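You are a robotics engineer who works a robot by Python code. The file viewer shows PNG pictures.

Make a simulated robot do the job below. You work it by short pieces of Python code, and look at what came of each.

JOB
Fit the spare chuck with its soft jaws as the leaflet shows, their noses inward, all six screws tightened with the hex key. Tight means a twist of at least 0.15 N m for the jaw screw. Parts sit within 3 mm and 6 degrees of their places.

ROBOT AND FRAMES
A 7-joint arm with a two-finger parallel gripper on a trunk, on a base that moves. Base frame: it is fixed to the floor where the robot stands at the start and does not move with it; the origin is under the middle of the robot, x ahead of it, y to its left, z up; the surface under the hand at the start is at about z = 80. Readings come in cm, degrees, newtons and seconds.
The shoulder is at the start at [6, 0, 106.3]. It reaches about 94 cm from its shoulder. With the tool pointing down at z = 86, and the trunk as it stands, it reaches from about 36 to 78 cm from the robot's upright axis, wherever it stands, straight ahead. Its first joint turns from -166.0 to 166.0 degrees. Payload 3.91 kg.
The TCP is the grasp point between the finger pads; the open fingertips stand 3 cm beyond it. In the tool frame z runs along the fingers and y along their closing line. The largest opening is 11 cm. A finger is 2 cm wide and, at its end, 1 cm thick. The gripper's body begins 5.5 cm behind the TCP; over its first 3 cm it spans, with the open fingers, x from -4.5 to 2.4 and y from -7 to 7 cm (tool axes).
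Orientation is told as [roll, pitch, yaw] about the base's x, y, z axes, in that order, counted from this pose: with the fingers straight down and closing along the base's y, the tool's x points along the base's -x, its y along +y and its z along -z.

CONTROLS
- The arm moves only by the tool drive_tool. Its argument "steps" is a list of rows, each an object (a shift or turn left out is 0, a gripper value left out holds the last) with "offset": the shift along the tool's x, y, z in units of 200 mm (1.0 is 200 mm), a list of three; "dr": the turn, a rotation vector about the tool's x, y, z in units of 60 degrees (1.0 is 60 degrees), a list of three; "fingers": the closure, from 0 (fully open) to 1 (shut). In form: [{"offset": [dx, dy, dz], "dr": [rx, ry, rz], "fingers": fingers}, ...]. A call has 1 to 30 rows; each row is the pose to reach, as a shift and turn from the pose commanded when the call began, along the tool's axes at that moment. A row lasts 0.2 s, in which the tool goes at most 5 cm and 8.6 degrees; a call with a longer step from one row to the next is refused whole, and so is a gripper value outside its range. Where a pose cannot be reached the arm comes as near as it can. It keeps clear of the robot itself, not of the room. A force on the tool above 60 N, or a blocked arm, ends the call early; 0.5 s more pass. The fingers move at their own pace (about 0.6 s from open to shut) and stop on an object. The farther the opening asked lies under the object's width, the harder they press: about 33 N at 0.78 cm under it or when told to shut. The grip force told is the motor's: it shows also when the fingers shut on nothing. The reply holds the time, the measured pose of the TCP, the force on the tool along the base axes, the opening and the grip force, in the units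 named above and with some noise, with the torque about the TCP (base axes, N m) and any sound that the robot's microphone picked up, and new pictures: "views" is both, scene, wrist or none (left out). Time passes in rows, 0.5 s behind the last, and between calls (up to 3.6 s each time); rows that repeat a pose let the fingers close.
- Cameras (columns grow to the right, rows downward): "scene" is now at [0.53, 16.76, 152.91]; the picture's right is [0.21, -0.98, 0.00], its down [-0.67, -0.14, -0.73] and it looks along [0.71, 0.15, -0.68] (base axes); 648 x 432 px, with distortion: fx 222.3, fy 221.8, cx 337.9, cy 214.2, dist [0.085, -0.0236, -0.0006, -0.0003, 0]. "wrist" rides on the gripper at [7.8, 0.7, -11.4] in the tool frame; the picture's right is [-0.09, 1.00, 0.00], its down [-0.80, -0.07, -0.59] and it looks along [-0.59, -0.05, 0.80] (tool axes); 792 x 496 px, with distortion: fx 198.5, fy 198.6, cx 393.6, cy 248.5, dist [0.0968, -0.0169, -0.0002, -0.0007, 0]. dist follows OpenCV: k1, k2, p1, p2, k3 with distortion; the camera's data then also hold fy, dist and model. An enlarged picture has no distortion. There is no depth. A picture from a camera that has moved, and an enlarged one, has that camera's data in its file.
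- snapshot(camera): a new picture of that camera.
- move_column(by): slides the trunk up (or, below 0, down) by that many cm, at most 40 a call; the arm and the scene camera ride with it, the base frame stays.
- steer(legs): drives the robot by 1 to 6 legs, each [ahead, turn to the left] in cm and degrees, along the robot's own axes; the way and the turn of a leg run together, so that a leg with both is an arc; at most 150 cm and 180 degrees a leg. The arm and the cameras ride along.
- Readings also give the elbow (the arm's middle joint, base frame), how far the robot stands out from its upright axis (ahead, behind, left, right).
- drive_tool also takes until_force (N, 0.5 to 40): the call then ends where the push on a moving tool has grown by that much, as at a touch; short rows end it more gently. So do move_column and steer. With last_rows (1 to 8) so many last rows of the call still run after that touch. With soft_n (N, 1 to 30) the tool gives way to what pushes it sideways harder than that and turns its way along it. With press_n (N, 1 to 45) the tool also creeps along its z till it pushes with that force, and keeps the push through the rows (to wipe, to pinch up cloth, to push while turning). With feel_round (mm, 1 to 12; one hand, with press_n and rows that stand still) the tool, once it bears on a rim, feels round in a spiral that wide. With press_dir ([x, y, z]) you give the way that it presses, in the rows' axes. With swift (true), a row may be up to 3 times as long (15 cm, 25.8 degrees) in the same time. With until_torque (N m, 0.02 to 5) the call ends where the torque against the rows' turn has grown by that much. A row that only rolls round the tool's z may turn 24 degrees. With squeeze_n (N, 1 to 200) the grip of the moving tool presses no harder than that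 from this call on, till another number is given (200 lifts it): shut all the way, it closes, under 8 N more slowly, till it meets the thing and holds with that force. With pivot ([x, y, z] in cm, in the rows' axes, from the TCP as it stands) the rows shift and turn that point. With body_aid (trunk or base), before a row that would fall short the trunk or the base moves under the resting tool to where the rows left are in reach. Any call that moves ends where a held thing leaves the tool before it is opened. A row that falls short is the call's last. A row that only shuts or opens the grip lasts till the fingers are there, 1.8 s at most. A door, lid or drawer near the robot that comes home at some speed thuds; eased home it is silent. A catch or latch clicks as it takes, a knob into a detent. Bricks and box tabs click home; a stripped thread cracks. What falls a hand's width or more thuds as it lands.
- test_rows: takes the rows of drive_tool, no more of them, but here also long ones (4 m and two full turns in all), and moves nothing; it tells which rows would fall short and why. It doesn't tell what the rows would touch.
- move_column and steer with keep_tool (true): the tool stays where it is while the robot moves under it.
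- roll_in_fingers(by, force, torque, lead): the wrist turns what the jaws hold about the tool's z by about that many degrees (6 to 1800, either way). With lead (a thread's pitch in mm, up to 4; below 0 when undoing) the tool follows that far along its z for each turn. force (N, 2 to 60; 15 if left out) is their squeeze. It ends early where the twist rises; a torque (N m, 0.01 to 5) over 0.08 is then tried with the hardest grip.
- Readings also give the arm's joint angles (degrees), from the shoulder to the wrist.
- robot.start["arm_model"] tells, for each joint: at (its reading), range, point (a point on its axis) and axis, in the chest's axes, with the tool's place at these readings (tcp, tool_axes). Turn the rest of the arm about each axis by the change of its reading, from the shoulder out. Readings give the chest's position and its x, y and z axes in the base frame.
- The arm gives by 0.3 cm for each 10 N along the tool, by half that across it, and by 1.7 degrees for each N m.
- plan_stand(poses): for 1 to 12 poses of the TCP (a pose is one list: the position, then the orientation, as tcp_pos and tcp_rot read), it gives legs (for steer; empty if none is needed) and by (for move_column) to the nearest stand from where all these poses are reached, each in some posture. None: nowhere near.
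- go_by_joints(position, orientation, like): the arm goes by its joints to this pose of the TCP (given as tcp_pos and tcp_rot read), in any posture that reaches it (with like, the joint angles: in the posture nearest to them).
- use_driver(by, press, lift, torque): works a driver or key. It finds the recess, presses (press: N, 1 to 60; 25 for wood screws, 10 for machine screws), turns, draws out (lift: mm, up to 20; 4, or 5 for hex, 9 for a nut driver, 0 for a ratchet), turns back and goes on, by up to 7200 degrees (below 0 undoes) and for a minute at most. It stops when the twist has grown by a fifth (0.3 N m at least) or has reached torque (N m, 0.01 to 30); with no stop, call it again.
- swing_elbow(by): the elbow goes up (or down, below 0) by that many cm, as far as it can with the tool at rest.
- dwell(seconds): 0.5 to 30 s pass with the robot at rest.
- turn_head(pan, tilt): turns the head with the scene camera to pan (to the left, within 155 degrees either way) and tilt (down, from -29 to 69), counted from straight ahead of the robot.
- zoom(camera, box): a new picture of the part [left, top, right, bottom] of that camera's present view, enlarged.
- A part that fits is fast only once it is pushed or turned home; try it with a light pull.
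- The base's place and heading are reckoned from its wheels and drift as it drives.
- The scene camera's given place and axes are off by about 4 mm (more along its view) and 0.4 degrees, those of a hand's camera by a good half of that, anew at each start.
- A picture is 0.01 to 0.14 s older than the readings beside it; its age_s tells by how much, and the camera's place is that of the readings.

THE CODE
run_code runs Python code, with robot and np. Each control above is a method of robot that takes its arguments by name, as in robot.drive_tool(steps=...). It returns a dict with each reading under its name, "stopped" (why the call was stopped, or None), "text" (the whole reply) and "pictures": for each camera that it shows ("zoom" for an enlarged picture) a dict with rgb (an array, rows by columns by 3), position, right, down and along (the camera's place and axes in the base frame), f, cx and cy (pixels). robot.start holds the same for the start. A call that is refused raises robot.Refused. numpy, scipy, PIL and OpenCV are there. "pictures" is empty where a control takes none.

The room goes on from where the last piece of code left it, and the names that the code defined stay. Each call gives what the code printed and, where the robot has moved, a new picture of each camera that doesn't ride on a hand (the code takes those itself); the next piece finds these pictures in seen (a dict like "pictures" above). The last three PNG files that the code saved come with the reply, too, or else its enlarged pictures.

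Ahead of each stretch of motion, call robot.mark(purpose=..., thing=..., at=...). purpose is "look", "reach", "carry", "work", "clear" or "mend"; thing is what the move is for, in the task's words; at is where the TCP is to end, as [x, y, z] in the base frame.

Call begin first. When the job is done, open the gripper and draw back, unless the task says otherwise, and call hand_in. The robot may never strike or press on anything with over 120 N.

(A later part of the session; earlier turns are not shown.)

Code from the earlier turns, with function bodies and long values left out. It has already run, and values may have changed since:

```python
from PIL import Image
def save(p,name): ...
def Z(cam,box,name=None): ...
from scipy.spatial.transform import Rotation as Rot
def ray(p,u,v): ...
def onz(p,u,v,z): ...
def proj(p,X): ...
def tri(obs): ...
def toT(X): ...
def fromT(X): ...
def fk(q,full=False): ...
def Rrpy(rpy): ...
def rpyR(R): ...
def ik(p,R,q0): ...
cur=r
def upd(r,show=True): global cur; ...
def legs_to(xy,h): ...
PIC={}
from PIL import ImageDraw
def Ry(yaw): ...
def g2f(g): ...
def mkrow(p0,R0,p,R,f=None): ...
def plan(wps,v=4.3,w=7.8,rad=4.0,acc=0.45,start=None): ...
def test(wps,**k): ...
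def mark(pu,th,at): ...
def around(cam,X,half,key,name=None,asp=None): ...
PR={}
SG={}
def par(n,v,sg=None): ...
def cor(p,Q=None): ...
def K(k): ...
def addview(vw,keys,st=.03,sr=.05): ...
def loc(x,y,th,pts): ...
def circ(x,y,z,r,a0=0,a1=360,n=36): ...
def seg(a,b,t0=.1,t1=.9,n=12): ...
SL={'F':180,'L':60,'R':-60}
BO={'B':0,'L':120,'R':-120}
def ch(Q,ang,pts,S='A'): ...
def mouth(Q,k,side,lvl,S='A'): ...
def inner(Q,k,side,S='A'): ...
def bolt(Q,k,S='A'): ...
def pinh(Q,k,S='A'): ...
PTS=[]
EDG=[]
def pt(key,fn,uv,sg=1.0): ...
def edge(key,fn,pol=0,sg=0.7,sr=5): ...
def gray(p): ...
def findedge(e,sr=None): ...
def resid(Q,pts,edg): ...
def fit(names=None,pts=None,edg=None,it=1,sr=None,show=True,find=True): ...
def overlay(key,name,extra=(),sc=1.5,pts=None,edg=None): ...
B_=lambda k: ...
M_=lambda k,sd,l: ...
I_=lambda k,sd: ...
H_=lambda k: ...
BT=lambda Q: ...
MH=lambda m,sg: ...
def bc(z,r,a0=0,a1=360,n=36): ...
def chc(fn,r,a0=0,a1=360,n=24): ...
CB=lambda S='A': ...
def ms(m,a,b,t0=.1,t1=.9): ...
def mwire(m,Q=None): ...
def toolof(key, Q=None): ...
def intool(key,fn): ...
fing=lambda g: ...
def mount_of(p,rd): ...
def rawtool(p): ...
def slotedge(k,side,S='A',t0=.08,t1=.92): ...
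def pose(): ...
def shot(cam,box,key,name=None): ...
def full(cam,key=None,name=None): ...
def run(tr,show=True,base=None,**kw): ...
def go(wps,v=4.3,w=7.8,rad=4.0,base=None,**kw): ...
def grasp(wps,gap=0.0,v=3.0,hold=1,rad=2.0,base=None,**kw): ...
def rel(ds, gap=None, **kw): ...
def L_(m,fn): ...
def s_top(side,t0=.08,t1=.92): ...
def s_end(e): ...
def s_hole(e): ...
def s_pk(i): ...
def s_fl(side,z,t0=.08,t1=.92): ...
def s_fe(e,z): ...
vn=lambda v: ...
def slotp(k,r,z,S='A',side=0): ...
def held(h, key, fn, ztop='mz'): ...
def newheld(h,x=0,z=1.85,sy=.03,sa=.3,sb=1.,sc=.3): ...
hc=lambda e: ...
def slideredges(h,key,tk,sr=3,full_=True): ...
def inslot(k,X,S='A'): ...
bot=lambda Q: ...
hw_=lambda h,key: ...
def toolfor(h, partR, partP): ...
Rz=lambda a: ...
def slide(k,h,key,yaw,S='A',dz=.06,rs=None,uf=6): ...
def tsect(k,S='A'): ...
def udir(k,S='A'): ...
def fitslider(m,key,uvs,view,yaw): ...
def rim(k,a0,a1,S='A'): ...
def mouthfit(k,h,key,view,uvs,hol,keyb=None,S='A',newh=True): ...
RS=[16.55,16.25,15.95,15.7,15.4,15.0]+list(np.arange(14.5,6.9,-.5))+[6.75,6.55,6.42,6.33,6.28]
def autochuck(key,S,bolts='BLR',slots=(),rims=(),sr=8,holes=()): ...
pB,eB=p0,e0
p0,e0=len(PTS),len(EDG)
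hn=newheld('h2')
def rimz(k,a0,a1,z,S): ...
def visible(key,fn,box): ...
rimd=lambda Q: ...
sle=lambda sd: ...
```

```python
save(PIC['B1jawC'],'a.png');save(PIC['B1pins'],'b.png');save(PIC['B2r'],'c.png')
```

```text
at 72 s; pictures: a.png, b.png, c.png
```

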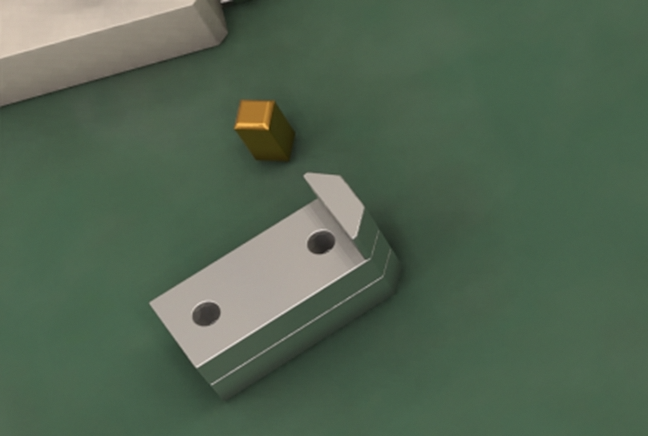

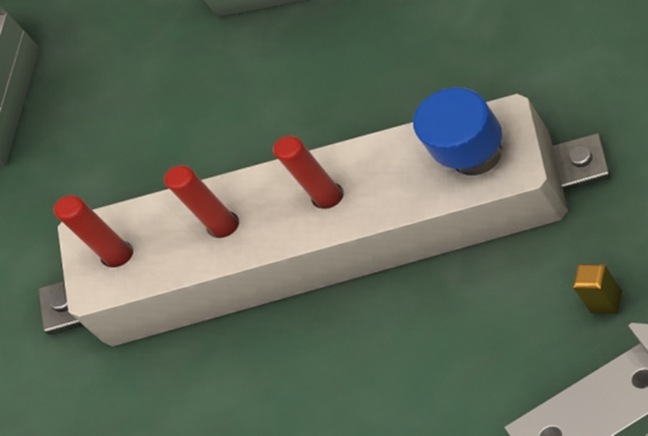

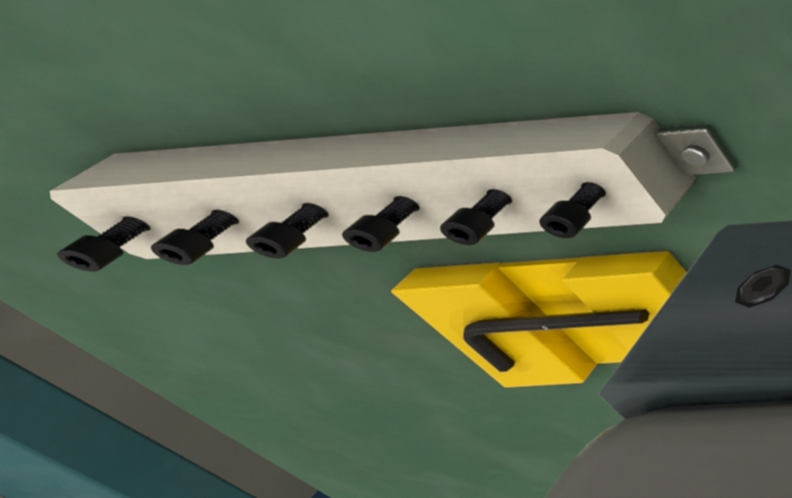

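```python
def inC(X,S):
    a=np.radians(PR['th'+S]);d=np.array(X,float)-[PR['cx'+S],PR['cy'+S],0];return np.array([d[0]*np.cos(a)+d[1]*np.sin(a),-d[0]*np.sin(a)+d[1]*np.cos(a),d[2]])
def outC(X,S): return loc(PR['cx'+S],PR['cy'+S],PR['th'+S],[X])[0]
W={}
def T3(n,obs,S='B'):
    X,e=tri([(K(k),u,v) for k,u,v in obs]);W[n]=inC(X,S);print(n,W[n],round(e,2))
def Z3(n,k,u,v,z,S='B'):
    W[n]=inC(onz(K(k),u,v,z),S);print(n,W[n])
T3('pin1',[('B1pins',68,207),('B2l',678,354)]);T3('pin2',[('B1pins',178,177),('B2l',583,360)]);T3('pin3',[('B1pins',287,148),('B2l',490,365)])
T3('pinh1',[('B1pins',116,253),('B2l',596,304)]);T3('pinh3',[('B1pins',326,194),('B2l',425,316)])
T3('plug',[('B1pins',450,115),('B2l',345,360)])
T3('key2',[('B1jawC',255,114),('B2l',315,225)])
T3('jC_o',[('B1jawC',206,313.5),('B2l',497,94.5)]);T3('jC_c1',[('B1jawC',196,367),('B2l',551,53)]);T3('jC_c2',[('B1jawC',149,303),('B2l',521,113)]);T3('jC_n1',[('B1jawC',355,238),('B2l',387,127)]);T3('jC_n2',[('B1jawC',304,175),('B2l',371,182)]);T3('jC_b',[('B1jawC',225,400),('B2l',484,31)])
T3('jA_o',[('B1jaws',82.5,309),('B2l',565,402)]);T3('jA_i',[('B1jaws',110,219.5),('B2l',493,436)]);T3('jB_o',[('B1jaws',392,129),('B2l',316,451)])
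zj=W['jC_o'][2]
Z3('jC_i','B1jawC',320.5,242,zj);Z3('jB_i','B1jaws',501,108.5,zj);Z3('jA_o2','B1jaws',82.5,309,zj);Z3('jA_i2','B1jaws',110,219.5,zj);Z3('jB_o2','B1jaws',392,129,zj)
Z3('key1','B1left',141,380,W['key2'][2]);Z3('key3','B1left',634,122,W['key2'][2])
for n,(a,b) in {'A':('jA_o2','jA_i2'),'B':('jB_o2','jB_i'),'C':('jC_o','jC_i')}.items():
    d=W[b]-W[a];print(n,'nose dir',np.degrees(np.arctan2(d[1],d[0])),np.linalg.norm(d),(W[a]+W[b])/2)
o1,d1=ray(K('B2r'),78,262);o2,d2=ray(K('A11s'),423,320)
X,e=tri([(K('B2r'),78,262),(K('A11s'),423,320)]);print('s6',inC(X,'B'),e)
X,e=tri([(K('B2r'),173,254),(K('A11s'),401,93)]);print('s5',inC(X,'B'),e)
X,e=tri([(K('B2r'),133,223),(K('A11s'),390,314)]);print('s6h',inC(X,'B'),e)
X,e=tri([(K('B2r'),646,316),(K('A0hex'),521,197)]);print('hexL',inC(X,'B'),e)
X,e=tri([(K('B2r'),508,368),(K('A0hex'),283,341)]);print('hexS',inC(X,'B'),e)
print('robot',inC(cur['chest position'],'B'))
```

```text
pin1 [ 6.77 51.99 86.25] 0.0
pin2 [ 6.81 47.52 86.24] 0.03
pin3 [ 6.82 43.03 86.21] 0.04
pinh1 [ 6.76 52.01 82.99] 0.02
pinh3 [ 6.82 43.03 83.03] 0.02
plug [ 6.84 36.5  85.48] 0.0
key2 [-0.93 33.08 82.68] 0.04
jC_o [-8.37 36.05 82.9 ] 0.01
jC_c1 [-10.26  36.74  82.91] 0.01
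jC_c2 [-7.31 37.77 82.92] 0.04
jC_n1 [-8.14 30.51 84.24] 0.01
jC_n2 [-5.19 31.6  84.32] 0.04
jC_b [-10.22  36.72  80.59] 0.05
jA_o [17.19 58.51 83.  ] 0.03
jA_i [21.41 57.15 82.96] 0.02
jB_o [22.29 45.86 82.97] 0.03
jC_i [-6.94 31.91 82.9 ]
jB_i [21.91 41.53 82.9 ]
jA_o2 [17.26 58.57 82.9 ]
jA_i2 [21.44 57.18 82.9 ]
jB_o2 [22.33 45.9  82.9 ]
key1 [-6.32 61.01 82.68]
key3 [ 5.48 16.76 82.68]
A nose dir -18.29057202985485 4.409381228860527 [19.35 57.88 82.9 ]
B nose dir -95.50302618107992 4.38707932270606 [22.12 43.71 82.9 ]
C nose dir -71.00909969188714 4.37943845588193 [-7.66 33.98 82.9 ]
s6 [ -4.76 -47.9   84.58] 0.23130941451260498
s5 [ -4.75 -43.95  84.51] 0.2345447515885355
s6h [ -4.82 -47.9   82.61] 0.2635649090033576
hexL [  3.82 -31.34  81.84] 0.0555939181735754
hexS [  7.03 -40.47  81.95] 0.057098096877993346
robot [-55.76   3.63 110.27]
at 72 s; pictures: none, as the robot has not moved
```

```python
p,R=pose()
mark('clear','the third slider',p+[0,0,5.5])
run([(p,R,3.4)],base=(p,R),show=False)
go([(p+[0,0,5.5],R,3.4)],base=(p,R),show=False)
mark('reach','the first stop pin',outC([6.8,43,88.3],'B'))
r=upd(robot.steer(legs=[[0,41.5],[18.2,0]]));print(r['robot x, y, heading'],r['chest position'],r['chest axes'])
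full('wrist','C0','w.png');print(pose()[0],rpyR(pose()[1]));addview('v_C0',['C0'],.07,.12)
```

```text
t 77.6 pos [61.3, 80.91, 98.69] rot [-0.2, 0.4, 49.5] F [0.4, 0.1, -0.1] T [-0.03, 0.0, 0.02] gap 3.4 gf 0.0 q [0.9, 23.2, -5.6, 117.0, 3.1, 40.2, -7.9] chz 110.33 STOP: None
[26.31, 45.92, 50.1] [26.29, 45.88, 110.33] [[0.6434, 0.7655, -0.0005], [-0.7655, 0.6434, -0.0001], [0.0002, 0.0004, 1.0]]
[61.38 81.   98.86] [-0.1   0.43 49.42]
at 78 s; pictures: scene, w.png
```

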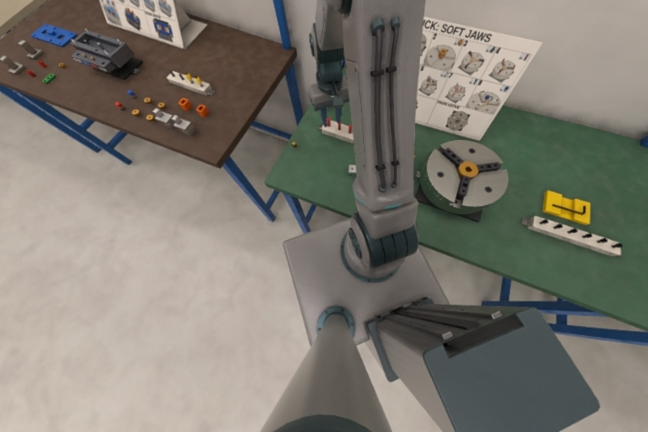

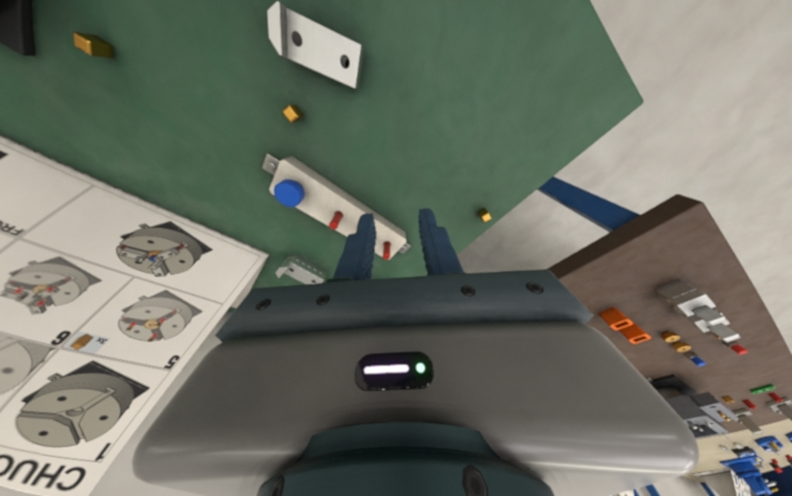

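```python
shot('scene',[415,135,520,212],'C0s','a.png');shot('wrist',[255,150,420,270],'C0p','b.png');shot('wrist',[240,0,400,130],'C0j','c.png');shot('wrist',[55,15,135,70],'C0k3');shot('wrist',[455,195,520,235],'C0k1');shot('scene',[515,180,630,262],'C0r')
for k in ['C0p','C0j','C0k3','C0k1']: PIC[k]['view']='v_C0'
```

```text
at 78 s; pictures: a.png, b.png, c.png
```

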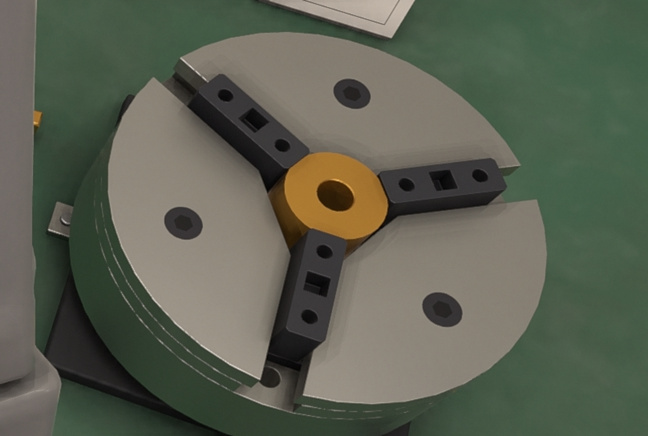

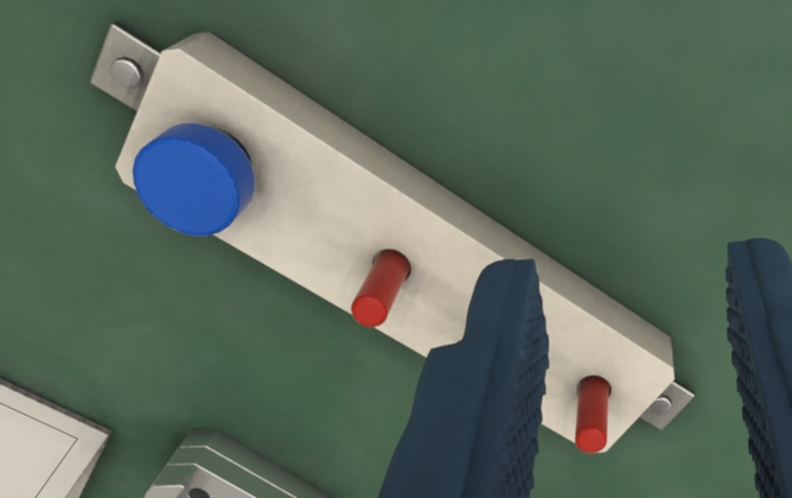

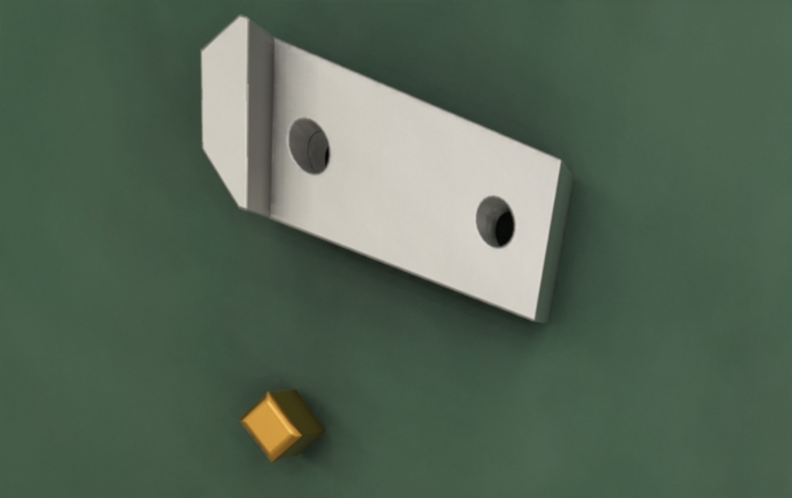

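```python
for a in ('cx','cy','th'): par(a+'C',PR[a+'B'],2)
p0,e0=len(PTS),len(EDG)
for k,uv in {'B':(352,94),'L':(183,223),'R':(442,309)}.items(): pt('C0s',lambda Q,k=k:bolt(Q,k,'C'),uv,1.5)
nm=['cxC','cyC','thC'];fit(nm,pts=PTS[p0:],edg=[])
autochuck('C0s','C','BLR',rims=[('L',-110,-10),('R',-70,-10)],sr=4)
par('sz',PR['zf']+3.6,.2)
def SLD(k,fn,S='C'):
    # slider in slot k: part x points outward
    def g(Q):
        X=np.atleast_2d(np.array(fn(Q),float)).copy();X[:,2]+=Q['sz']-Q['mz'];return ch(Q,SL[k],loc(Q['sr'+k],Q['ss'+k],Q['st'+k],X),S)
    return g
for k,(a,b) in {'L':((282,145),(225,95)),'R':((406,185),(479.5,175)),'F':((325,251),(309.5,316))}.items():
    par('sr'+k,6.35,.3);par('ss'+k,0,.08);par('st'+k,0,.7);nm+=['sr'+k,'ss'+k,'st'+k]
    pt('C0s',SLD(k,hc(-1)),a,1.5);pt('C0s',SLD(k,hc(1)),b,1.5)
    for e_ in (1,-1): edge('C0s',SLD(k,s_hole(e_)),sr=3)
fit(nm+['sz'],pts=PTS[p0:],edg=EDG[e0:],it=2);pC,eC=p0,e0
for n,uv,z in [('pin3',(369.5,311),86.22),('pin1',(591,440),86.22),('pinh3',(391,268),83),('plug',(187,186),85.48)]: print(n,inC(onz(K('C0p'),*uv,z),'C'),W[n])
print(np.linalg.norm(onz(K('C0p'),352,311,86.22)-onz(K('C0p'),387,311,86.22)),np.linalg.norm(onz(K('C0p'),373,265,83)-onz(K('C0p'),411,268,83)))
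for n,uv in [('jC_i',(309.5,146)),('jC_o',(495.5,221.5))]: print(n,inC(onz(K('C0j'),*uv,82.9),'C'),W[n])
```

```text
rms 0.4 n 6
cxC=70.249±0.063  cyC=35.370±0.048  thC=7.265±0.359
rms 0.54 n 258
cxC=70.229±0.011  cyC=35.414±0.009  thC=7.306±0.083  srL=6.275±0.021  ssL=-0.007±0.059  stL=-0.149±0.378  srR=6.294±0.056  ssR=0.018±0.039  stR=0.160±0.365  srF=6.264±0.050  ssF=0.067±0.029  stF=0.150±0.334  sz=91.307±0.065
pin3 [ 6.75 42.99 86.22] [ 6.82 43.03 86.21]
pin1 [ 6.75 51.89 86.22] [ 6.77 51.99 86.25]
pinh3 [ 6.81 43.   83.  ] [ 6.82 43.03 83.03]
plug [ 6.64 36.55 85.48] [ 6.84 36.5  85.48]
1.1447688316641957 1.3467518164382928
jC_i [-6.88 31.96 82.9 ] [-6.94 31.91 82.9 ]
jC_o [-8.31 36.08 82.9 ] [-8.37 36.05 82.9 ]
at 78 s; pictures: none, as the robot has not moved
```

```python
thC=PR['thC']
def dirv(a): return np.array([np.cos(np.radians(a)),np.sin(np.radians(a)),0])
def pre_pin(n,yaw,off,via=()):
    X=outC(W[n],'C');pm=np.r_[X[:2],90.6]+off*dirv(yaw)
    mark('reach','a stop pin',np.r_[pm[:2],88.25])
    go(list(via)+[(pm+[0,0,3],Ry(yaw),3.0),(pm,Ry(yaw))],rad=4)
    return X
X=pre_pin('pin3',thC+60,.4)
around('wrist',X-[0,0,1.5],50,'C1a','a.png');addview('v_C1',['C1a'],.07,.12)
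```

```text
t 79.2 pos [71.6, 79.15, 90.57] rot [0.0, -0.2, 67.2] F [-0.4, 0.3, 0.3] T [-0.01, -0.01, -0.02] gap 2.99 gf 0.1 q [14.6, 39.4, -0.8, 105.0, 1.0, 35.5, -33.4] chz 110.33 STOP: None
  >> joints allow a turn about the tool's z of: [250.0, -190.0]
at 79 s; pictures: scene, a.png
```

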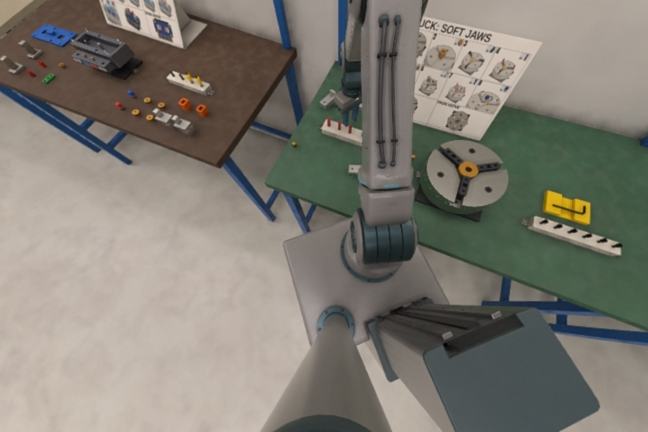

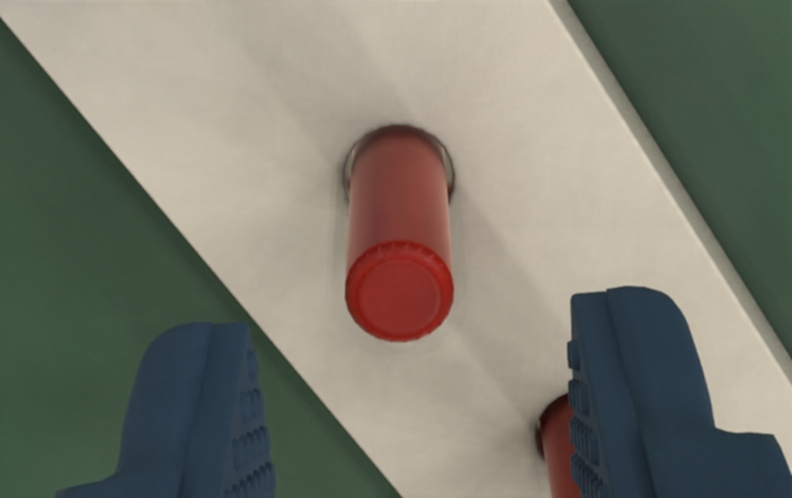

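```python
k_=K('C1a');Xp=onz(k_,399.5,290.5,86.15);print(Xp,onz(k_,399,178,83.0),'dia',np.linalg.norm(onz(k_,345.5,290.5,86.15)-onz(k_,453.5,290.5,86.15)),np.linalg.norm(onz(k_,342,178,83)-onz(k_,456,178,83)))
def carry_pin(Xp,key,yaw,off,k,via=()):
    pg=np.r_[Xp[:2],88.25]+off*dirv(yaw);Rg=Ry(yaw)
    grasp([(pg,Rg)],base=toolof(key),v=2.0)
    if not 0.9<cur['finger_gap']<1.4: return
    pe=slotp(k,PR['rp'],99.0,'C')+off*dirv(yaw)
    mark('carry','a stop pin',np.r_[pe[:2],93.3])
    go([(pg+[0,0,4.5],Rg),(pg*.6+pe*.4+[0,0,7.5],Rg)]+list(via)+[(pe+[0,0,1.5],Rg),(pe,Rg)],base=(pg,Rg),rad=1.5 if False else 3)
carry_pin(Xp,'C1a',thC+60,.4,'L')
shot('wrist',[330,150,470,250],'C2a','a.png');shot('wrist',[180,0,600,270],'C2b','b.png');addview('v_C2',['C2a','C2b'],.07,.12);around('scene',slotp('L',11,92,'C'),35,'C2s','c.png')
```

```text
[71.55 78.64 86.15] [71.52 78.61 83.  ] dia 1.1726946146729988 1.4189884951146465
t 80.5 pos [71.65, 79.14, 88.14] rot [0.1, 0.0, 67.7] F [0.4, 0.7, 0.2] T [0.02, 0.02, 0.01] gap 1.07 gf 32.7 q [14.9, 42.1, -0.6, 104.9, 0.9, 33.0, -33.8] chz 110.33 STOP: None
  >> mean force: [0.19, 0.0, -0.15] | joints allow a turn about the tool's z of: [250.0, -190.0]
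t 83.4 pos [74.58, 45.77, 99.02] rot [-0.3, 0.1, 67.2] F [-0.9, -0.4, -0.1] T [0.0, -0.01, 0.0] gap 1.07 gf 33.3 q [51.6, 24.1, -5.0, 115.2, 2.9, 40.6, -75.7] chz 110.33 STOP: None
  >> joints allow a turn about the tool's z of: [300.0, -150.0]
at 83 s; pictures: scene, a.png, b.png, c.png
```

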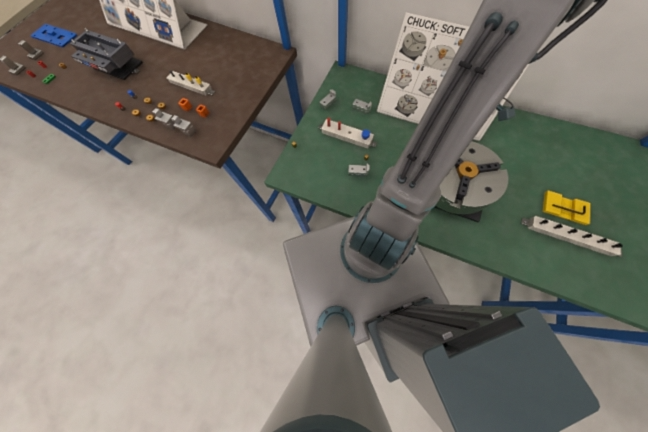

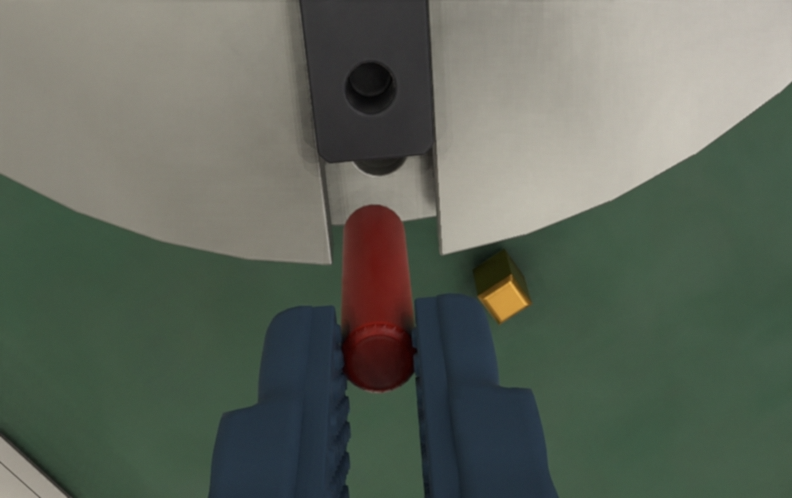

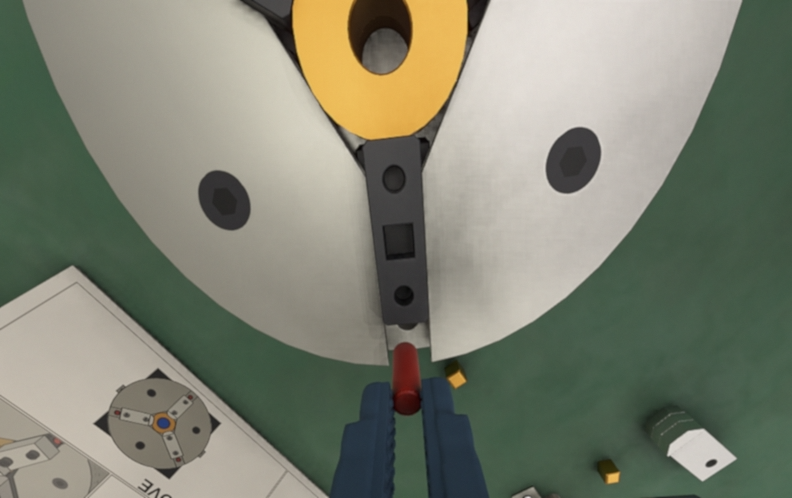

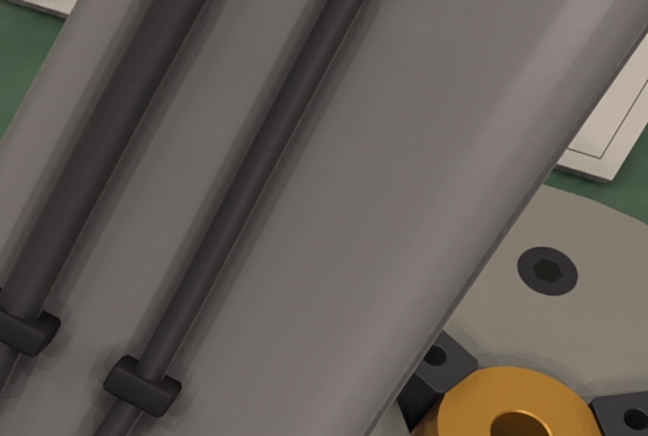

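```python
def box(c,R,h): return (np.array(c,float),np.array(R,float),np.array(h,float))
def handboxes(tp,tR,gap):
    B=[box(tp+tR@[-1,0,-10.2],tR,[3.5,7.1,4.8])]
    for s_ in (1,-1):
        B.append(box(tp+tR@[0,s_*(gap/2+.55),1.5],tR,[1.15,.72,1.6]));B.append(box(tp+tR@[0,s_*(gap/2+.8),-2.7],tR,[1.25,1.0,3.2]))
    return B
PLACED={'pins':[],'keys':[],'jaws':[],'screws':[]}
def chuckboxes(S):
    B=[];z0=PR['zf']
    for k in SL:
        R=Rz(PR['th'+S]+SL[k]);B.append(box(slotp(k,PR['sr'+k],PR['sz']-1.8-.03,S),R,[3.6,1.22,1.8]))
        if k in PLACED['pins']: B.append(box(slotp(k,PR['rp'],z0+2.1,S),R,[.7,.7,2.1]))
        if k in PLACED['keys']: B.append(box(slotp(k,PR['sr'+k],PR['sz']+.7,S),R,[.72,.72,.8]))
        if k in PLACED['jaws']:
            B.append(box(slotp(k,PR['sr'+k]-.3,PR['sz']+1.33,S),R,[4.0,1.7,1.4]));B.append(box(slotp(k,PR['sr'+k]-3.7,PR['sz']+3.4,S),R,[.7,1.7,.8]))
    for a in (0,30,60): B.append(box([PR['cx'+S],PR['cy'+S],z0+1.7],Rz(a),[2.2,2.2,1.75]))
    return B
def hidden(o,X,B,eps=.12):
    X=np.atleast_2d(X);D=X-o;L=np.linalg.norm(D,axis=1);D=D/L[:,None];h=np.zeros(len(X),bool)
    for c,R,hh in B:
        o2=R.T@(o-c);d2=D@R;d2=np.where(np.abs(d2)<1e-9,1e-9,d2);t1=(-hh-o2)/d2;t2=(hh-o2)/d2
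        tn=np.minimum(t1,t2).max(1);tf=np.maximum(t1,t2).min(1);h|=(tn<tf)&(tn<L-eps)&(tf>0)
    return h
def vedge(key,fn,B,sr=4,minn=4,sg=.7,pol=0):
    c=K(key);X=fn(PR);uv=proj(c,X);H,W_=PIC[key]['rgb'].shape[:2]
    m=~hidden(c['position'],X,B)&(uv[:,0]>6)&(uv[:,0]<W_-7)&(uv[:,1]>6)&(uv[:,1]<H-7)&((X-c['position'])@c['along']>1)
    if m.sum()>=minn:
        e=edge(key,fn,pol=pol,sg=sg,sr=sr);e['mask']=m;return e
_fe=findedge
def findedge(e,sr=None):
    _fe(e,sr)
    if 'mask' in e: e['ok']=e['ok']&e['mask']
def chuckview(keys,view,S='C',gap=None,extra=(),free=(),sliders=True,sr0=9,show=True):
    e0=len(EDG);gap=cur['finger_gap'] if gap is None else gap
    B=handboxes(*toolof(keys[0]),gap)+chuckboxes(S)+list(extra)
    for key in keys:
        for k in BO: vedge(key,chc(lambda Q,k=k:bolt(Q,k,S),'rbh'),B)
        for k in SL:
            vedge(key,rim(k,8,58,S),B);vedge(key,rim(k,-58,-8,S),B)
            for sd in (1,-1): vedge(key,slotedge(k,sd,S,.76,.96),B,sr=3)
            if sliders and k not in PLACED['jaws']:
                for e_ in (1,-1): vedge(key,SLD(k,s_hole(e_),S),B,sr=3)
                if k not in PLACED['keys']:
                    for i in range(4): vedge(key,SLD(k,s_pk(i),S),B,sr=3)
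    E=EDG[e0:];main=[e for e in E if e['sr']>=4]
    fit(vn(view),pts=[],edg=main,it=2,sr=sr0,show=False)
    fit(vn(view)+list(free),pts=[],edg=E,it=2,show=show)
    if show: print({n:round(PR[n],3) for n in vn(view)})
    return E
def overlay(key,name,extra=(),sc=1.5,pts=None,edg=None):
    p=PIC[key];im=Image.fromarray(np.clip(255*(p['rgb']/255.)**0.7,0,255).astype(np.uint8));im=im.resize((int(im.width*sc),int(im.height*sc)),Image.BICUBIC);d=ImageDraw.Draw(im);c=cor(p)
    T=lambda uv:(uv+.5)*sc-.5
    for k,fn,uv,sg in (PTS if pts is None else pts):
        if k==key:
            u,v=T(uv);d.ellipse([u-3,v-3,u+3,v+3],outline='cyan');u,v=T(proj(c,fn(PR))[0]);d.ellipse([u-1,v-1,u+1,v+1],fill='red')
    for e in (EDG if edg is None else edg):
        if e['key']==key:
            uv=T(proj(c,e['fn'](PR)))
            for u,v in uv[e.get('ok',slice(None))]: d.ellipse([u-1,v-1,u+1,v+1],fill='lime')
    for X in extra:
        uv=T(proj(c,X))
        if len(uv)>1: d.line([tuple(x) for x in uv],fill='magenta',width=1)
        else: u,v=uv[0];d.ellipse([u-2,v-2,u+2,v+2],fill='magenta')
    im.save(name)
tp,tR=toolof('C2a');pinbox=box(tp+tR@[.4,0,5],tR,[.75,.75,3.2])
chuckview(['C2a','C2b'],'v_C2',extra=[pinbox],free=['srL','ssL','stL'])
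par('pr',.59,.02);par('pl',5.6,1)
def pinfit(key,x0,show=True):
    par('px',x0,.3);par('py',0,.02);par('pz',2.1,.07);par('pdx',0,.03);par('pdy',0,.03);e0=len(EDG)
    edge(key,intool(key,lambda Q:circ(Q['px'],Q['py'],Q['pz'],Q['pr'],115,245,14)),sr=5)
    edge(key,intool(key,lambda Q:circ(Q['px']+Q['pdx'],Q['py']+Q['pdy'],Q['pz']+Q['pl'],Q['pr'],-60,60,14)),sr=5)
    for s_ in (1,-1): edge(key,intool(key,lambda Q,s_=s_:seg([Q['px']+.05,Q['py']+s_*Q['pr'],Q['pz']],[Q['px']+Q['pdx']+.05,Q['py']+Q['pdy']+s_*Q['pr'],Q['pz']+Q['pl']],.35,.92)),sr=5)
    return e0
e0=pinfit('C2a',.4)
fit(['px','py','pz','pdx','pdy','pr','pl'],pts=[],edg=EDG[e0:],it=3,sr=12)
tip=intool('C2a',lambda Q:[[Q['px']+Q['pdx'],Q['py']+Q['pdy'],Q['pz']+Q['pl']]])(PR);print(inslot('L',tip,'C'))
overlay('C2a','a.png',[chc(lambda Q:pinh(Q,'L','C'),'rph')(PR)]);overlay('C2b','b.png')
```

```text
rms 0.42 n 284
srL=6.326±0.008  ssL=0.001±0.008  stL=-0.341±0.178
{'v_C2_tx': 0.028, 'v_C2_ty': 0.02, 'v_C2_tz': 0.224, 'v_C2_rx': 0.044, 'v_C2_ry': 0.009, 'v_C2_rz': 0.045}
rms 0.51 n 52
px=0.451±0.038  py=0.011±0.006  pz=2.108±0.068  pdx=0.001±0.029  pdy=-0.029±0.009  pr=0.589±0.004  pl=4.764±0.080
[[11.01 -0.15  4.26]]
at 83 s; pictures: a.png, b.png
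```

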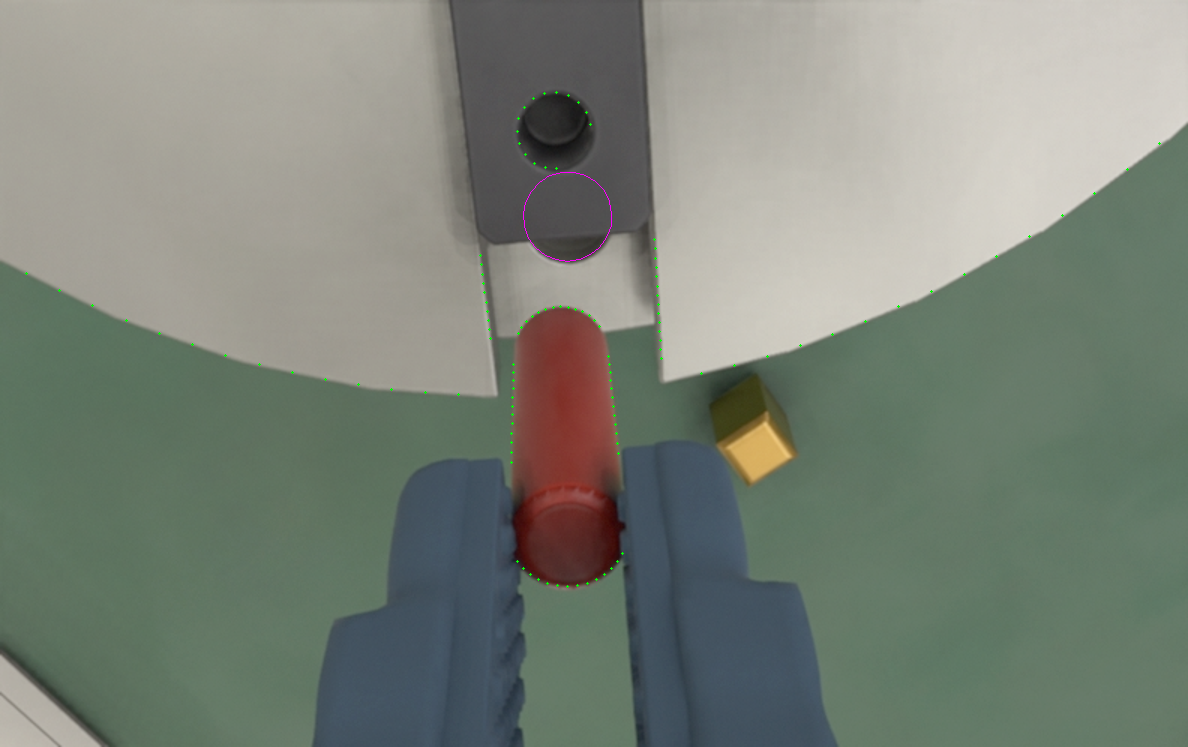

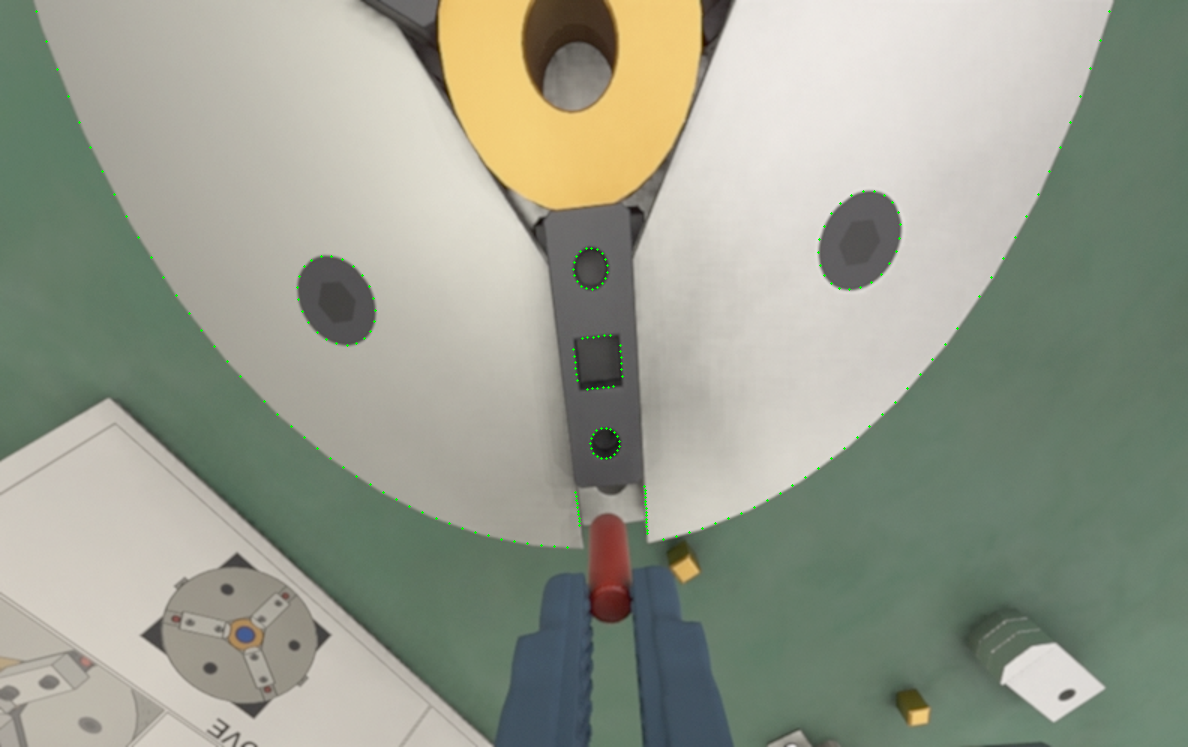

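```python
def insert_pin(k,key,yaw,uf=6):
    Rg=Ry(yaw);xy=slotp(k,PR['rp'],0,'C')[:2]-(Rg@[PR['px']+PR['pdx'],PR['py']+PR['pdy'],0])[:2];b=toolof(key)
    zz=list(np.arange(b[0][2]-.3,95.4,-.5))+[95.15,94.9,94.65,94.4,94.1,93.8,93.55,93.35,93.2,93.1]
    r=run([(np.r_[xy,z],Rg,None) for z in zz],base=b,until_force=uf);print('tcp',inslot(k,pose()[0],'C'));return r
insert_pin('L','C2a',thC+60)
shot('wrist',[330,150,470,250],'C3a','a.png');shot('wrist',[180,0,600,270],'C3b');addview('v_C3',['C3a','C3b'],.07,.12)
```

```text
t 86.0 pos [74.33, 45.5, 95.31] rot [0.1, -0.3, 67.8] F [0.0, -0.1, 1.5] T [0.0, 0.02, -0.01] gap 1.07 gf 33.3 q [52.9, 28.0, -4.2, 116.6, 3.8, 35.5, -77.6] chz 110.32 STOP: stopped in row 11: the force on the tool changed by as much as was asked; the commanded pose now lies on the row's line, as far along as the tool got
  >> joints allow a turn about the tool's z of: [300.0, -150.0] | stopped in row 11: the force on the tool changed by as much as was asked; the commanded pose now lies on the row's line, as far along as the tool got
tcp [[10.97 -0.04  7.56]]
at 86 s; pictures: scene, a.png
```

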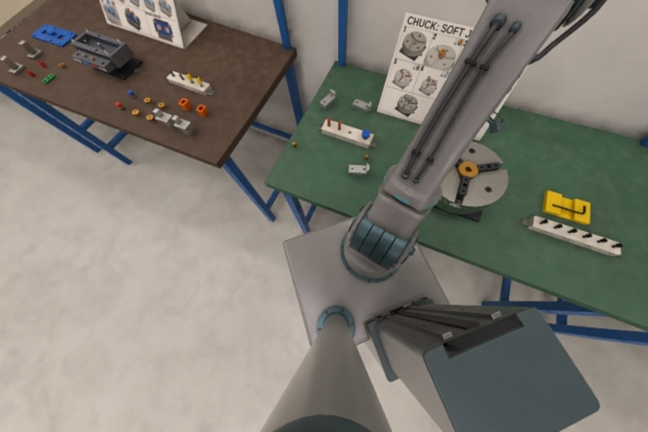

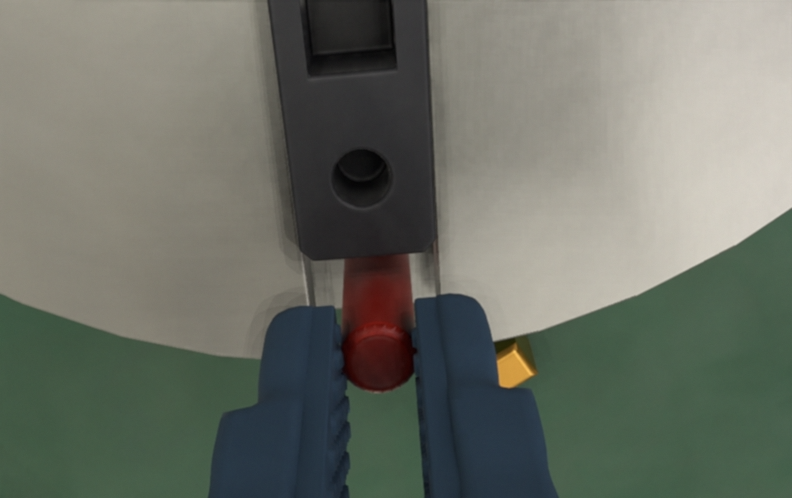

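```python
tp,tR=toolof('C3a');pinbox=box(tp+tR@[.4,0,5],tR,[.75,.75,3.2])
chuckview(['C3a','C3b'],'v_C3',extra=[pinbox])
tp,tR=toolof('C3a');print(inslot('L',tp,'C'),rpyR(tR))
ztip=tp[2]-PR['zf'];print('tip z in tool',ztip)
for chf in (0.0,0.12):
    e0=pinfit('C2a',.45);SG['pdx']=(0,1);PR['pl']=ztip-chf-2.1;PR['pdx']=-.15
    fit(['px','py','pdx','pdy','pr'],pts=[],edg=EDG[e0:],it=3,sr=8)
    print(inslot('L',intool('C3a',lambda Q:[[Q['px']+Q['pdx'],Q['py']+Q['pdy'],Q['pz']+Q['pl']],[Q['px'],Q['py'],Q['pz']]])(PR),'C'))
overlay('C3a','a.png',[chc(lambda Q:pinh(Q,'L','C'),'rph')(PR),intool('C3a',lambda Q:circ(Q['px'],Q['py'],Q['pz'],Q['pr']))(PR)])
around('scene',slotp('L',11,92,'C'),35,'C3s','c.png')
```

```text
rms 0.67 n 231

{'v_C3_tx': 0.107, 'v_C3_ty': 0.021, 'v_C3_tz': 0.114, 'v_C3_rx': -0.069, 'v_C3_ry': 0.013, 'v_C3_rz': 0.111}
[[11.08  0.06  7.49]] [ 0.18 -0.23 67.67]
tip z in tool 7.49130334469649
rms 0.61 n 52
px=0.469±0.007  py=0.011±0.006  pdx=-0.258±0.011  pdy=-0.045±0.009  pr=0.600±0.003
[[10.9   0.05 -0.  ]
 [10.62  0.07  5.39]]
rms 0.58 n 52
px=0.467±0.007  py=0.011±0.006  pdx=-0.209±0.011  pdy=-0.042±0.009  pr=0.598±0.003
[[10.85  0.05  0.12]
 [10.62  0.07  5.39]]
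at 86 s; pictures: a.png, c.png
```

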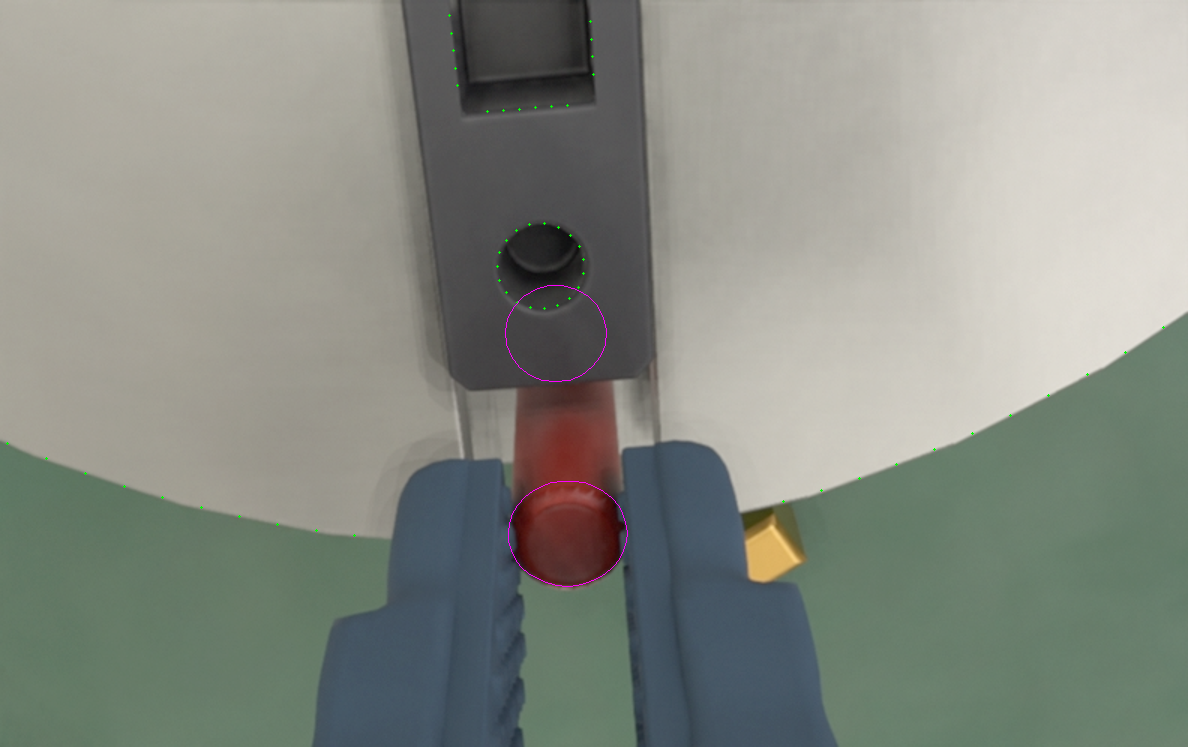

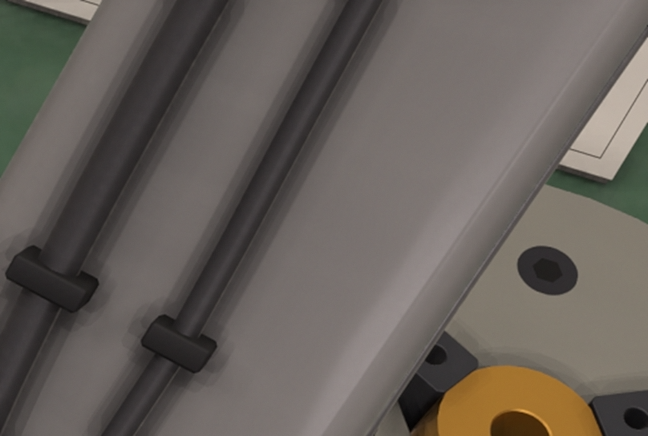

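```python
def pinpose(yaw):
    a=np.array([PR['pdx'],PR['pdy'],PR['pl']]);a/=np.linalg.norm(a)
    Rc=Rot.align_vectors([[0,0,1.]],[a])[0].as_matrix()
    return Ry(yaw)@Rc,np.array([PR['px'],PR['py'],PR['pz']])+a*(PR['pl']+.12)
Rg,tipT=pinpose(thC+60);H=slotp('L',PR['rp'],PR['zf'],'C');b=toolof('C3a')
tr=[(b[0]+[0,0,.25],b[1],None)]+[(H+[0,0,h]-Rg@tipT,Rg,None) for h in (.3,.25,.1,-.1,-.3,-.6,-.9,-1.2,-1.5,-1.75,-1.95,-2.1,-2.2)]
mark('mend','a stop pin',tr[-1][0])
run(tr,base=b,until_force=6);print('tcp',inslot('L',pose()[0],'C'))
shot('wrist',[330,150,470,250],'C4a','a.png');addview('v_C4',['C4a'],.07,.12)
```

```text
t 89.6 pos [74.43, 45.53, 93.33] rot [0.4, 2.3, 67.3] F [0.0, 0.1, 1.6] T [0.0, 0.02, 0.06] gap 1.07 gf 33.0 q [50.6, 30.9, -5.8, 116.1, 1.8, 34.1, -74.3] chz 110.32 STOP: stopped in row 14: the force on the tool changed by as much as was asked; the commanded pose now lies on the row's line, as far along as the tool got
  >> joints allow a turn about the tool's z of: [300.0, -150.0] | stopped in row 14: the force on the tool changed by as much as was asked; the commanded pose now lies on the row's line, as far along as the tool got
tcp [[11.08 -0.03  5.53]]
at 90 s; pictures: scene, a.png
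```

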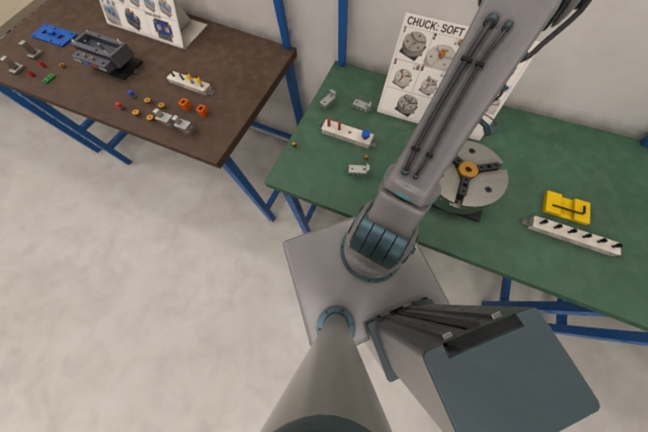

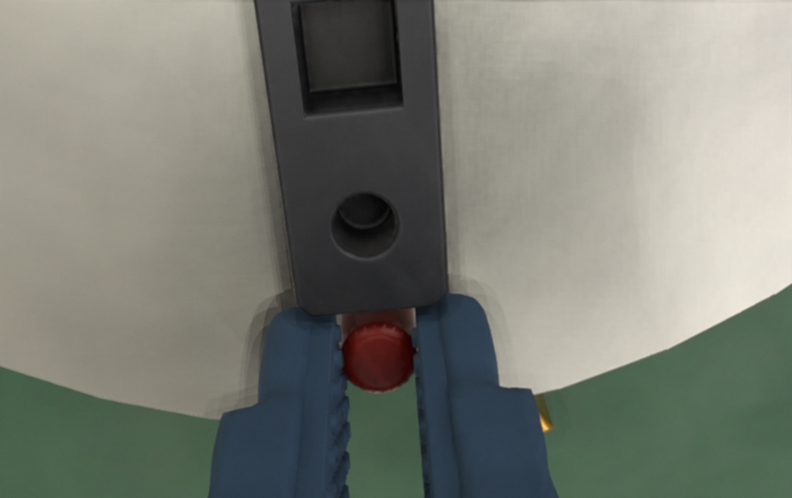

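```python
p,R=pose();mark('work','a stop pin',p-[0,0,.1])
rel([[0,0,-.25],[0,0,-.5],[0,0,-.5],[0,0,-.5]])
print(pose()[0]-p);shot('wrist',[330,150,470,250],'C5a','a.png')
```

```text
t 90.5 pos [74.45, 45.52, 93.31] rot [0.4, 2.1, 67.2] F [-0.8, -0.9, 12.2] T [-0.02, 0.06, -0.01] gap 1.07 gf 32.7 q [50.6, 31.1, -5.8, 116.0, 1.8, 34.0, -74.2] chz 110.34 STOP: None
  >> mean force: [-0.85, 0.32, 12.57] | joints allow a turn about the tool's z of: [300.0, -150.0]
[ 0.02 -0.01 -0.01]
at 91 s; pictures: scene, a.png
```

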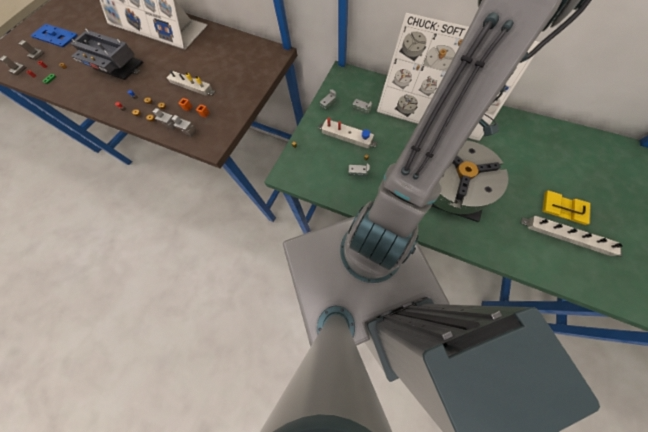

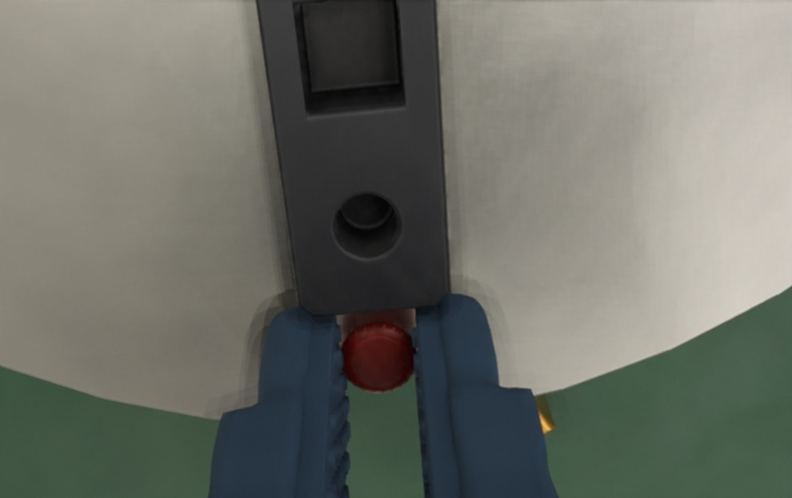

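```python
PLACED['pins'].append('L')
def release(thing,gap,lift=0.0,up=4.0):
    p,R=pose();mark('clear',thing,p+[0,0,up])
    run(([(p,R,None)] if lift>.1 else [])+[(p,R,gap)],base=(p-[0,0,lift],R),show=False);return p,R
def pre_pin(n,yaw,off,base,via=()):
    X=outC(W[n],'C');pm=np.r_[X[:2],90.6]+off*dirv(yaw)
    mark('reach','a stop pin',np.r_[pm[:2],88.25])
    go(list(via)+[(pm+[0,0,4],Ry(yaw),3.0),(pm,Ry(yaw))],rad=3,base=base)
    return X
p,R=release('a stop pin',2.6,.5)
X=pre_pin('pin2',thC,-.45,(p,R),[(p+[0,0,4],R,2.6)])
around('wrist',X-[0,0,1.5],50,'C6a','a.png');addview('v_C6',['C6a'],.07,.12)
```

```text
t 94.4 pos [70.41, 83.43, 90.52] rot [-0.1, 0.0, 7.6] F [0.2, -1.0, 0.7] T [0.04, 0.0, 0.02] gap 2.96 gf 0.0 q [-0.1, 41.8, -14.4, 101.9, 15.4, 38.3, 19.4] chz 110.29 STOP: None
  >> joints allow a turn about the tool's z of: [190.0, -250.0]
at 94 s; pictures: scene, a.png
```

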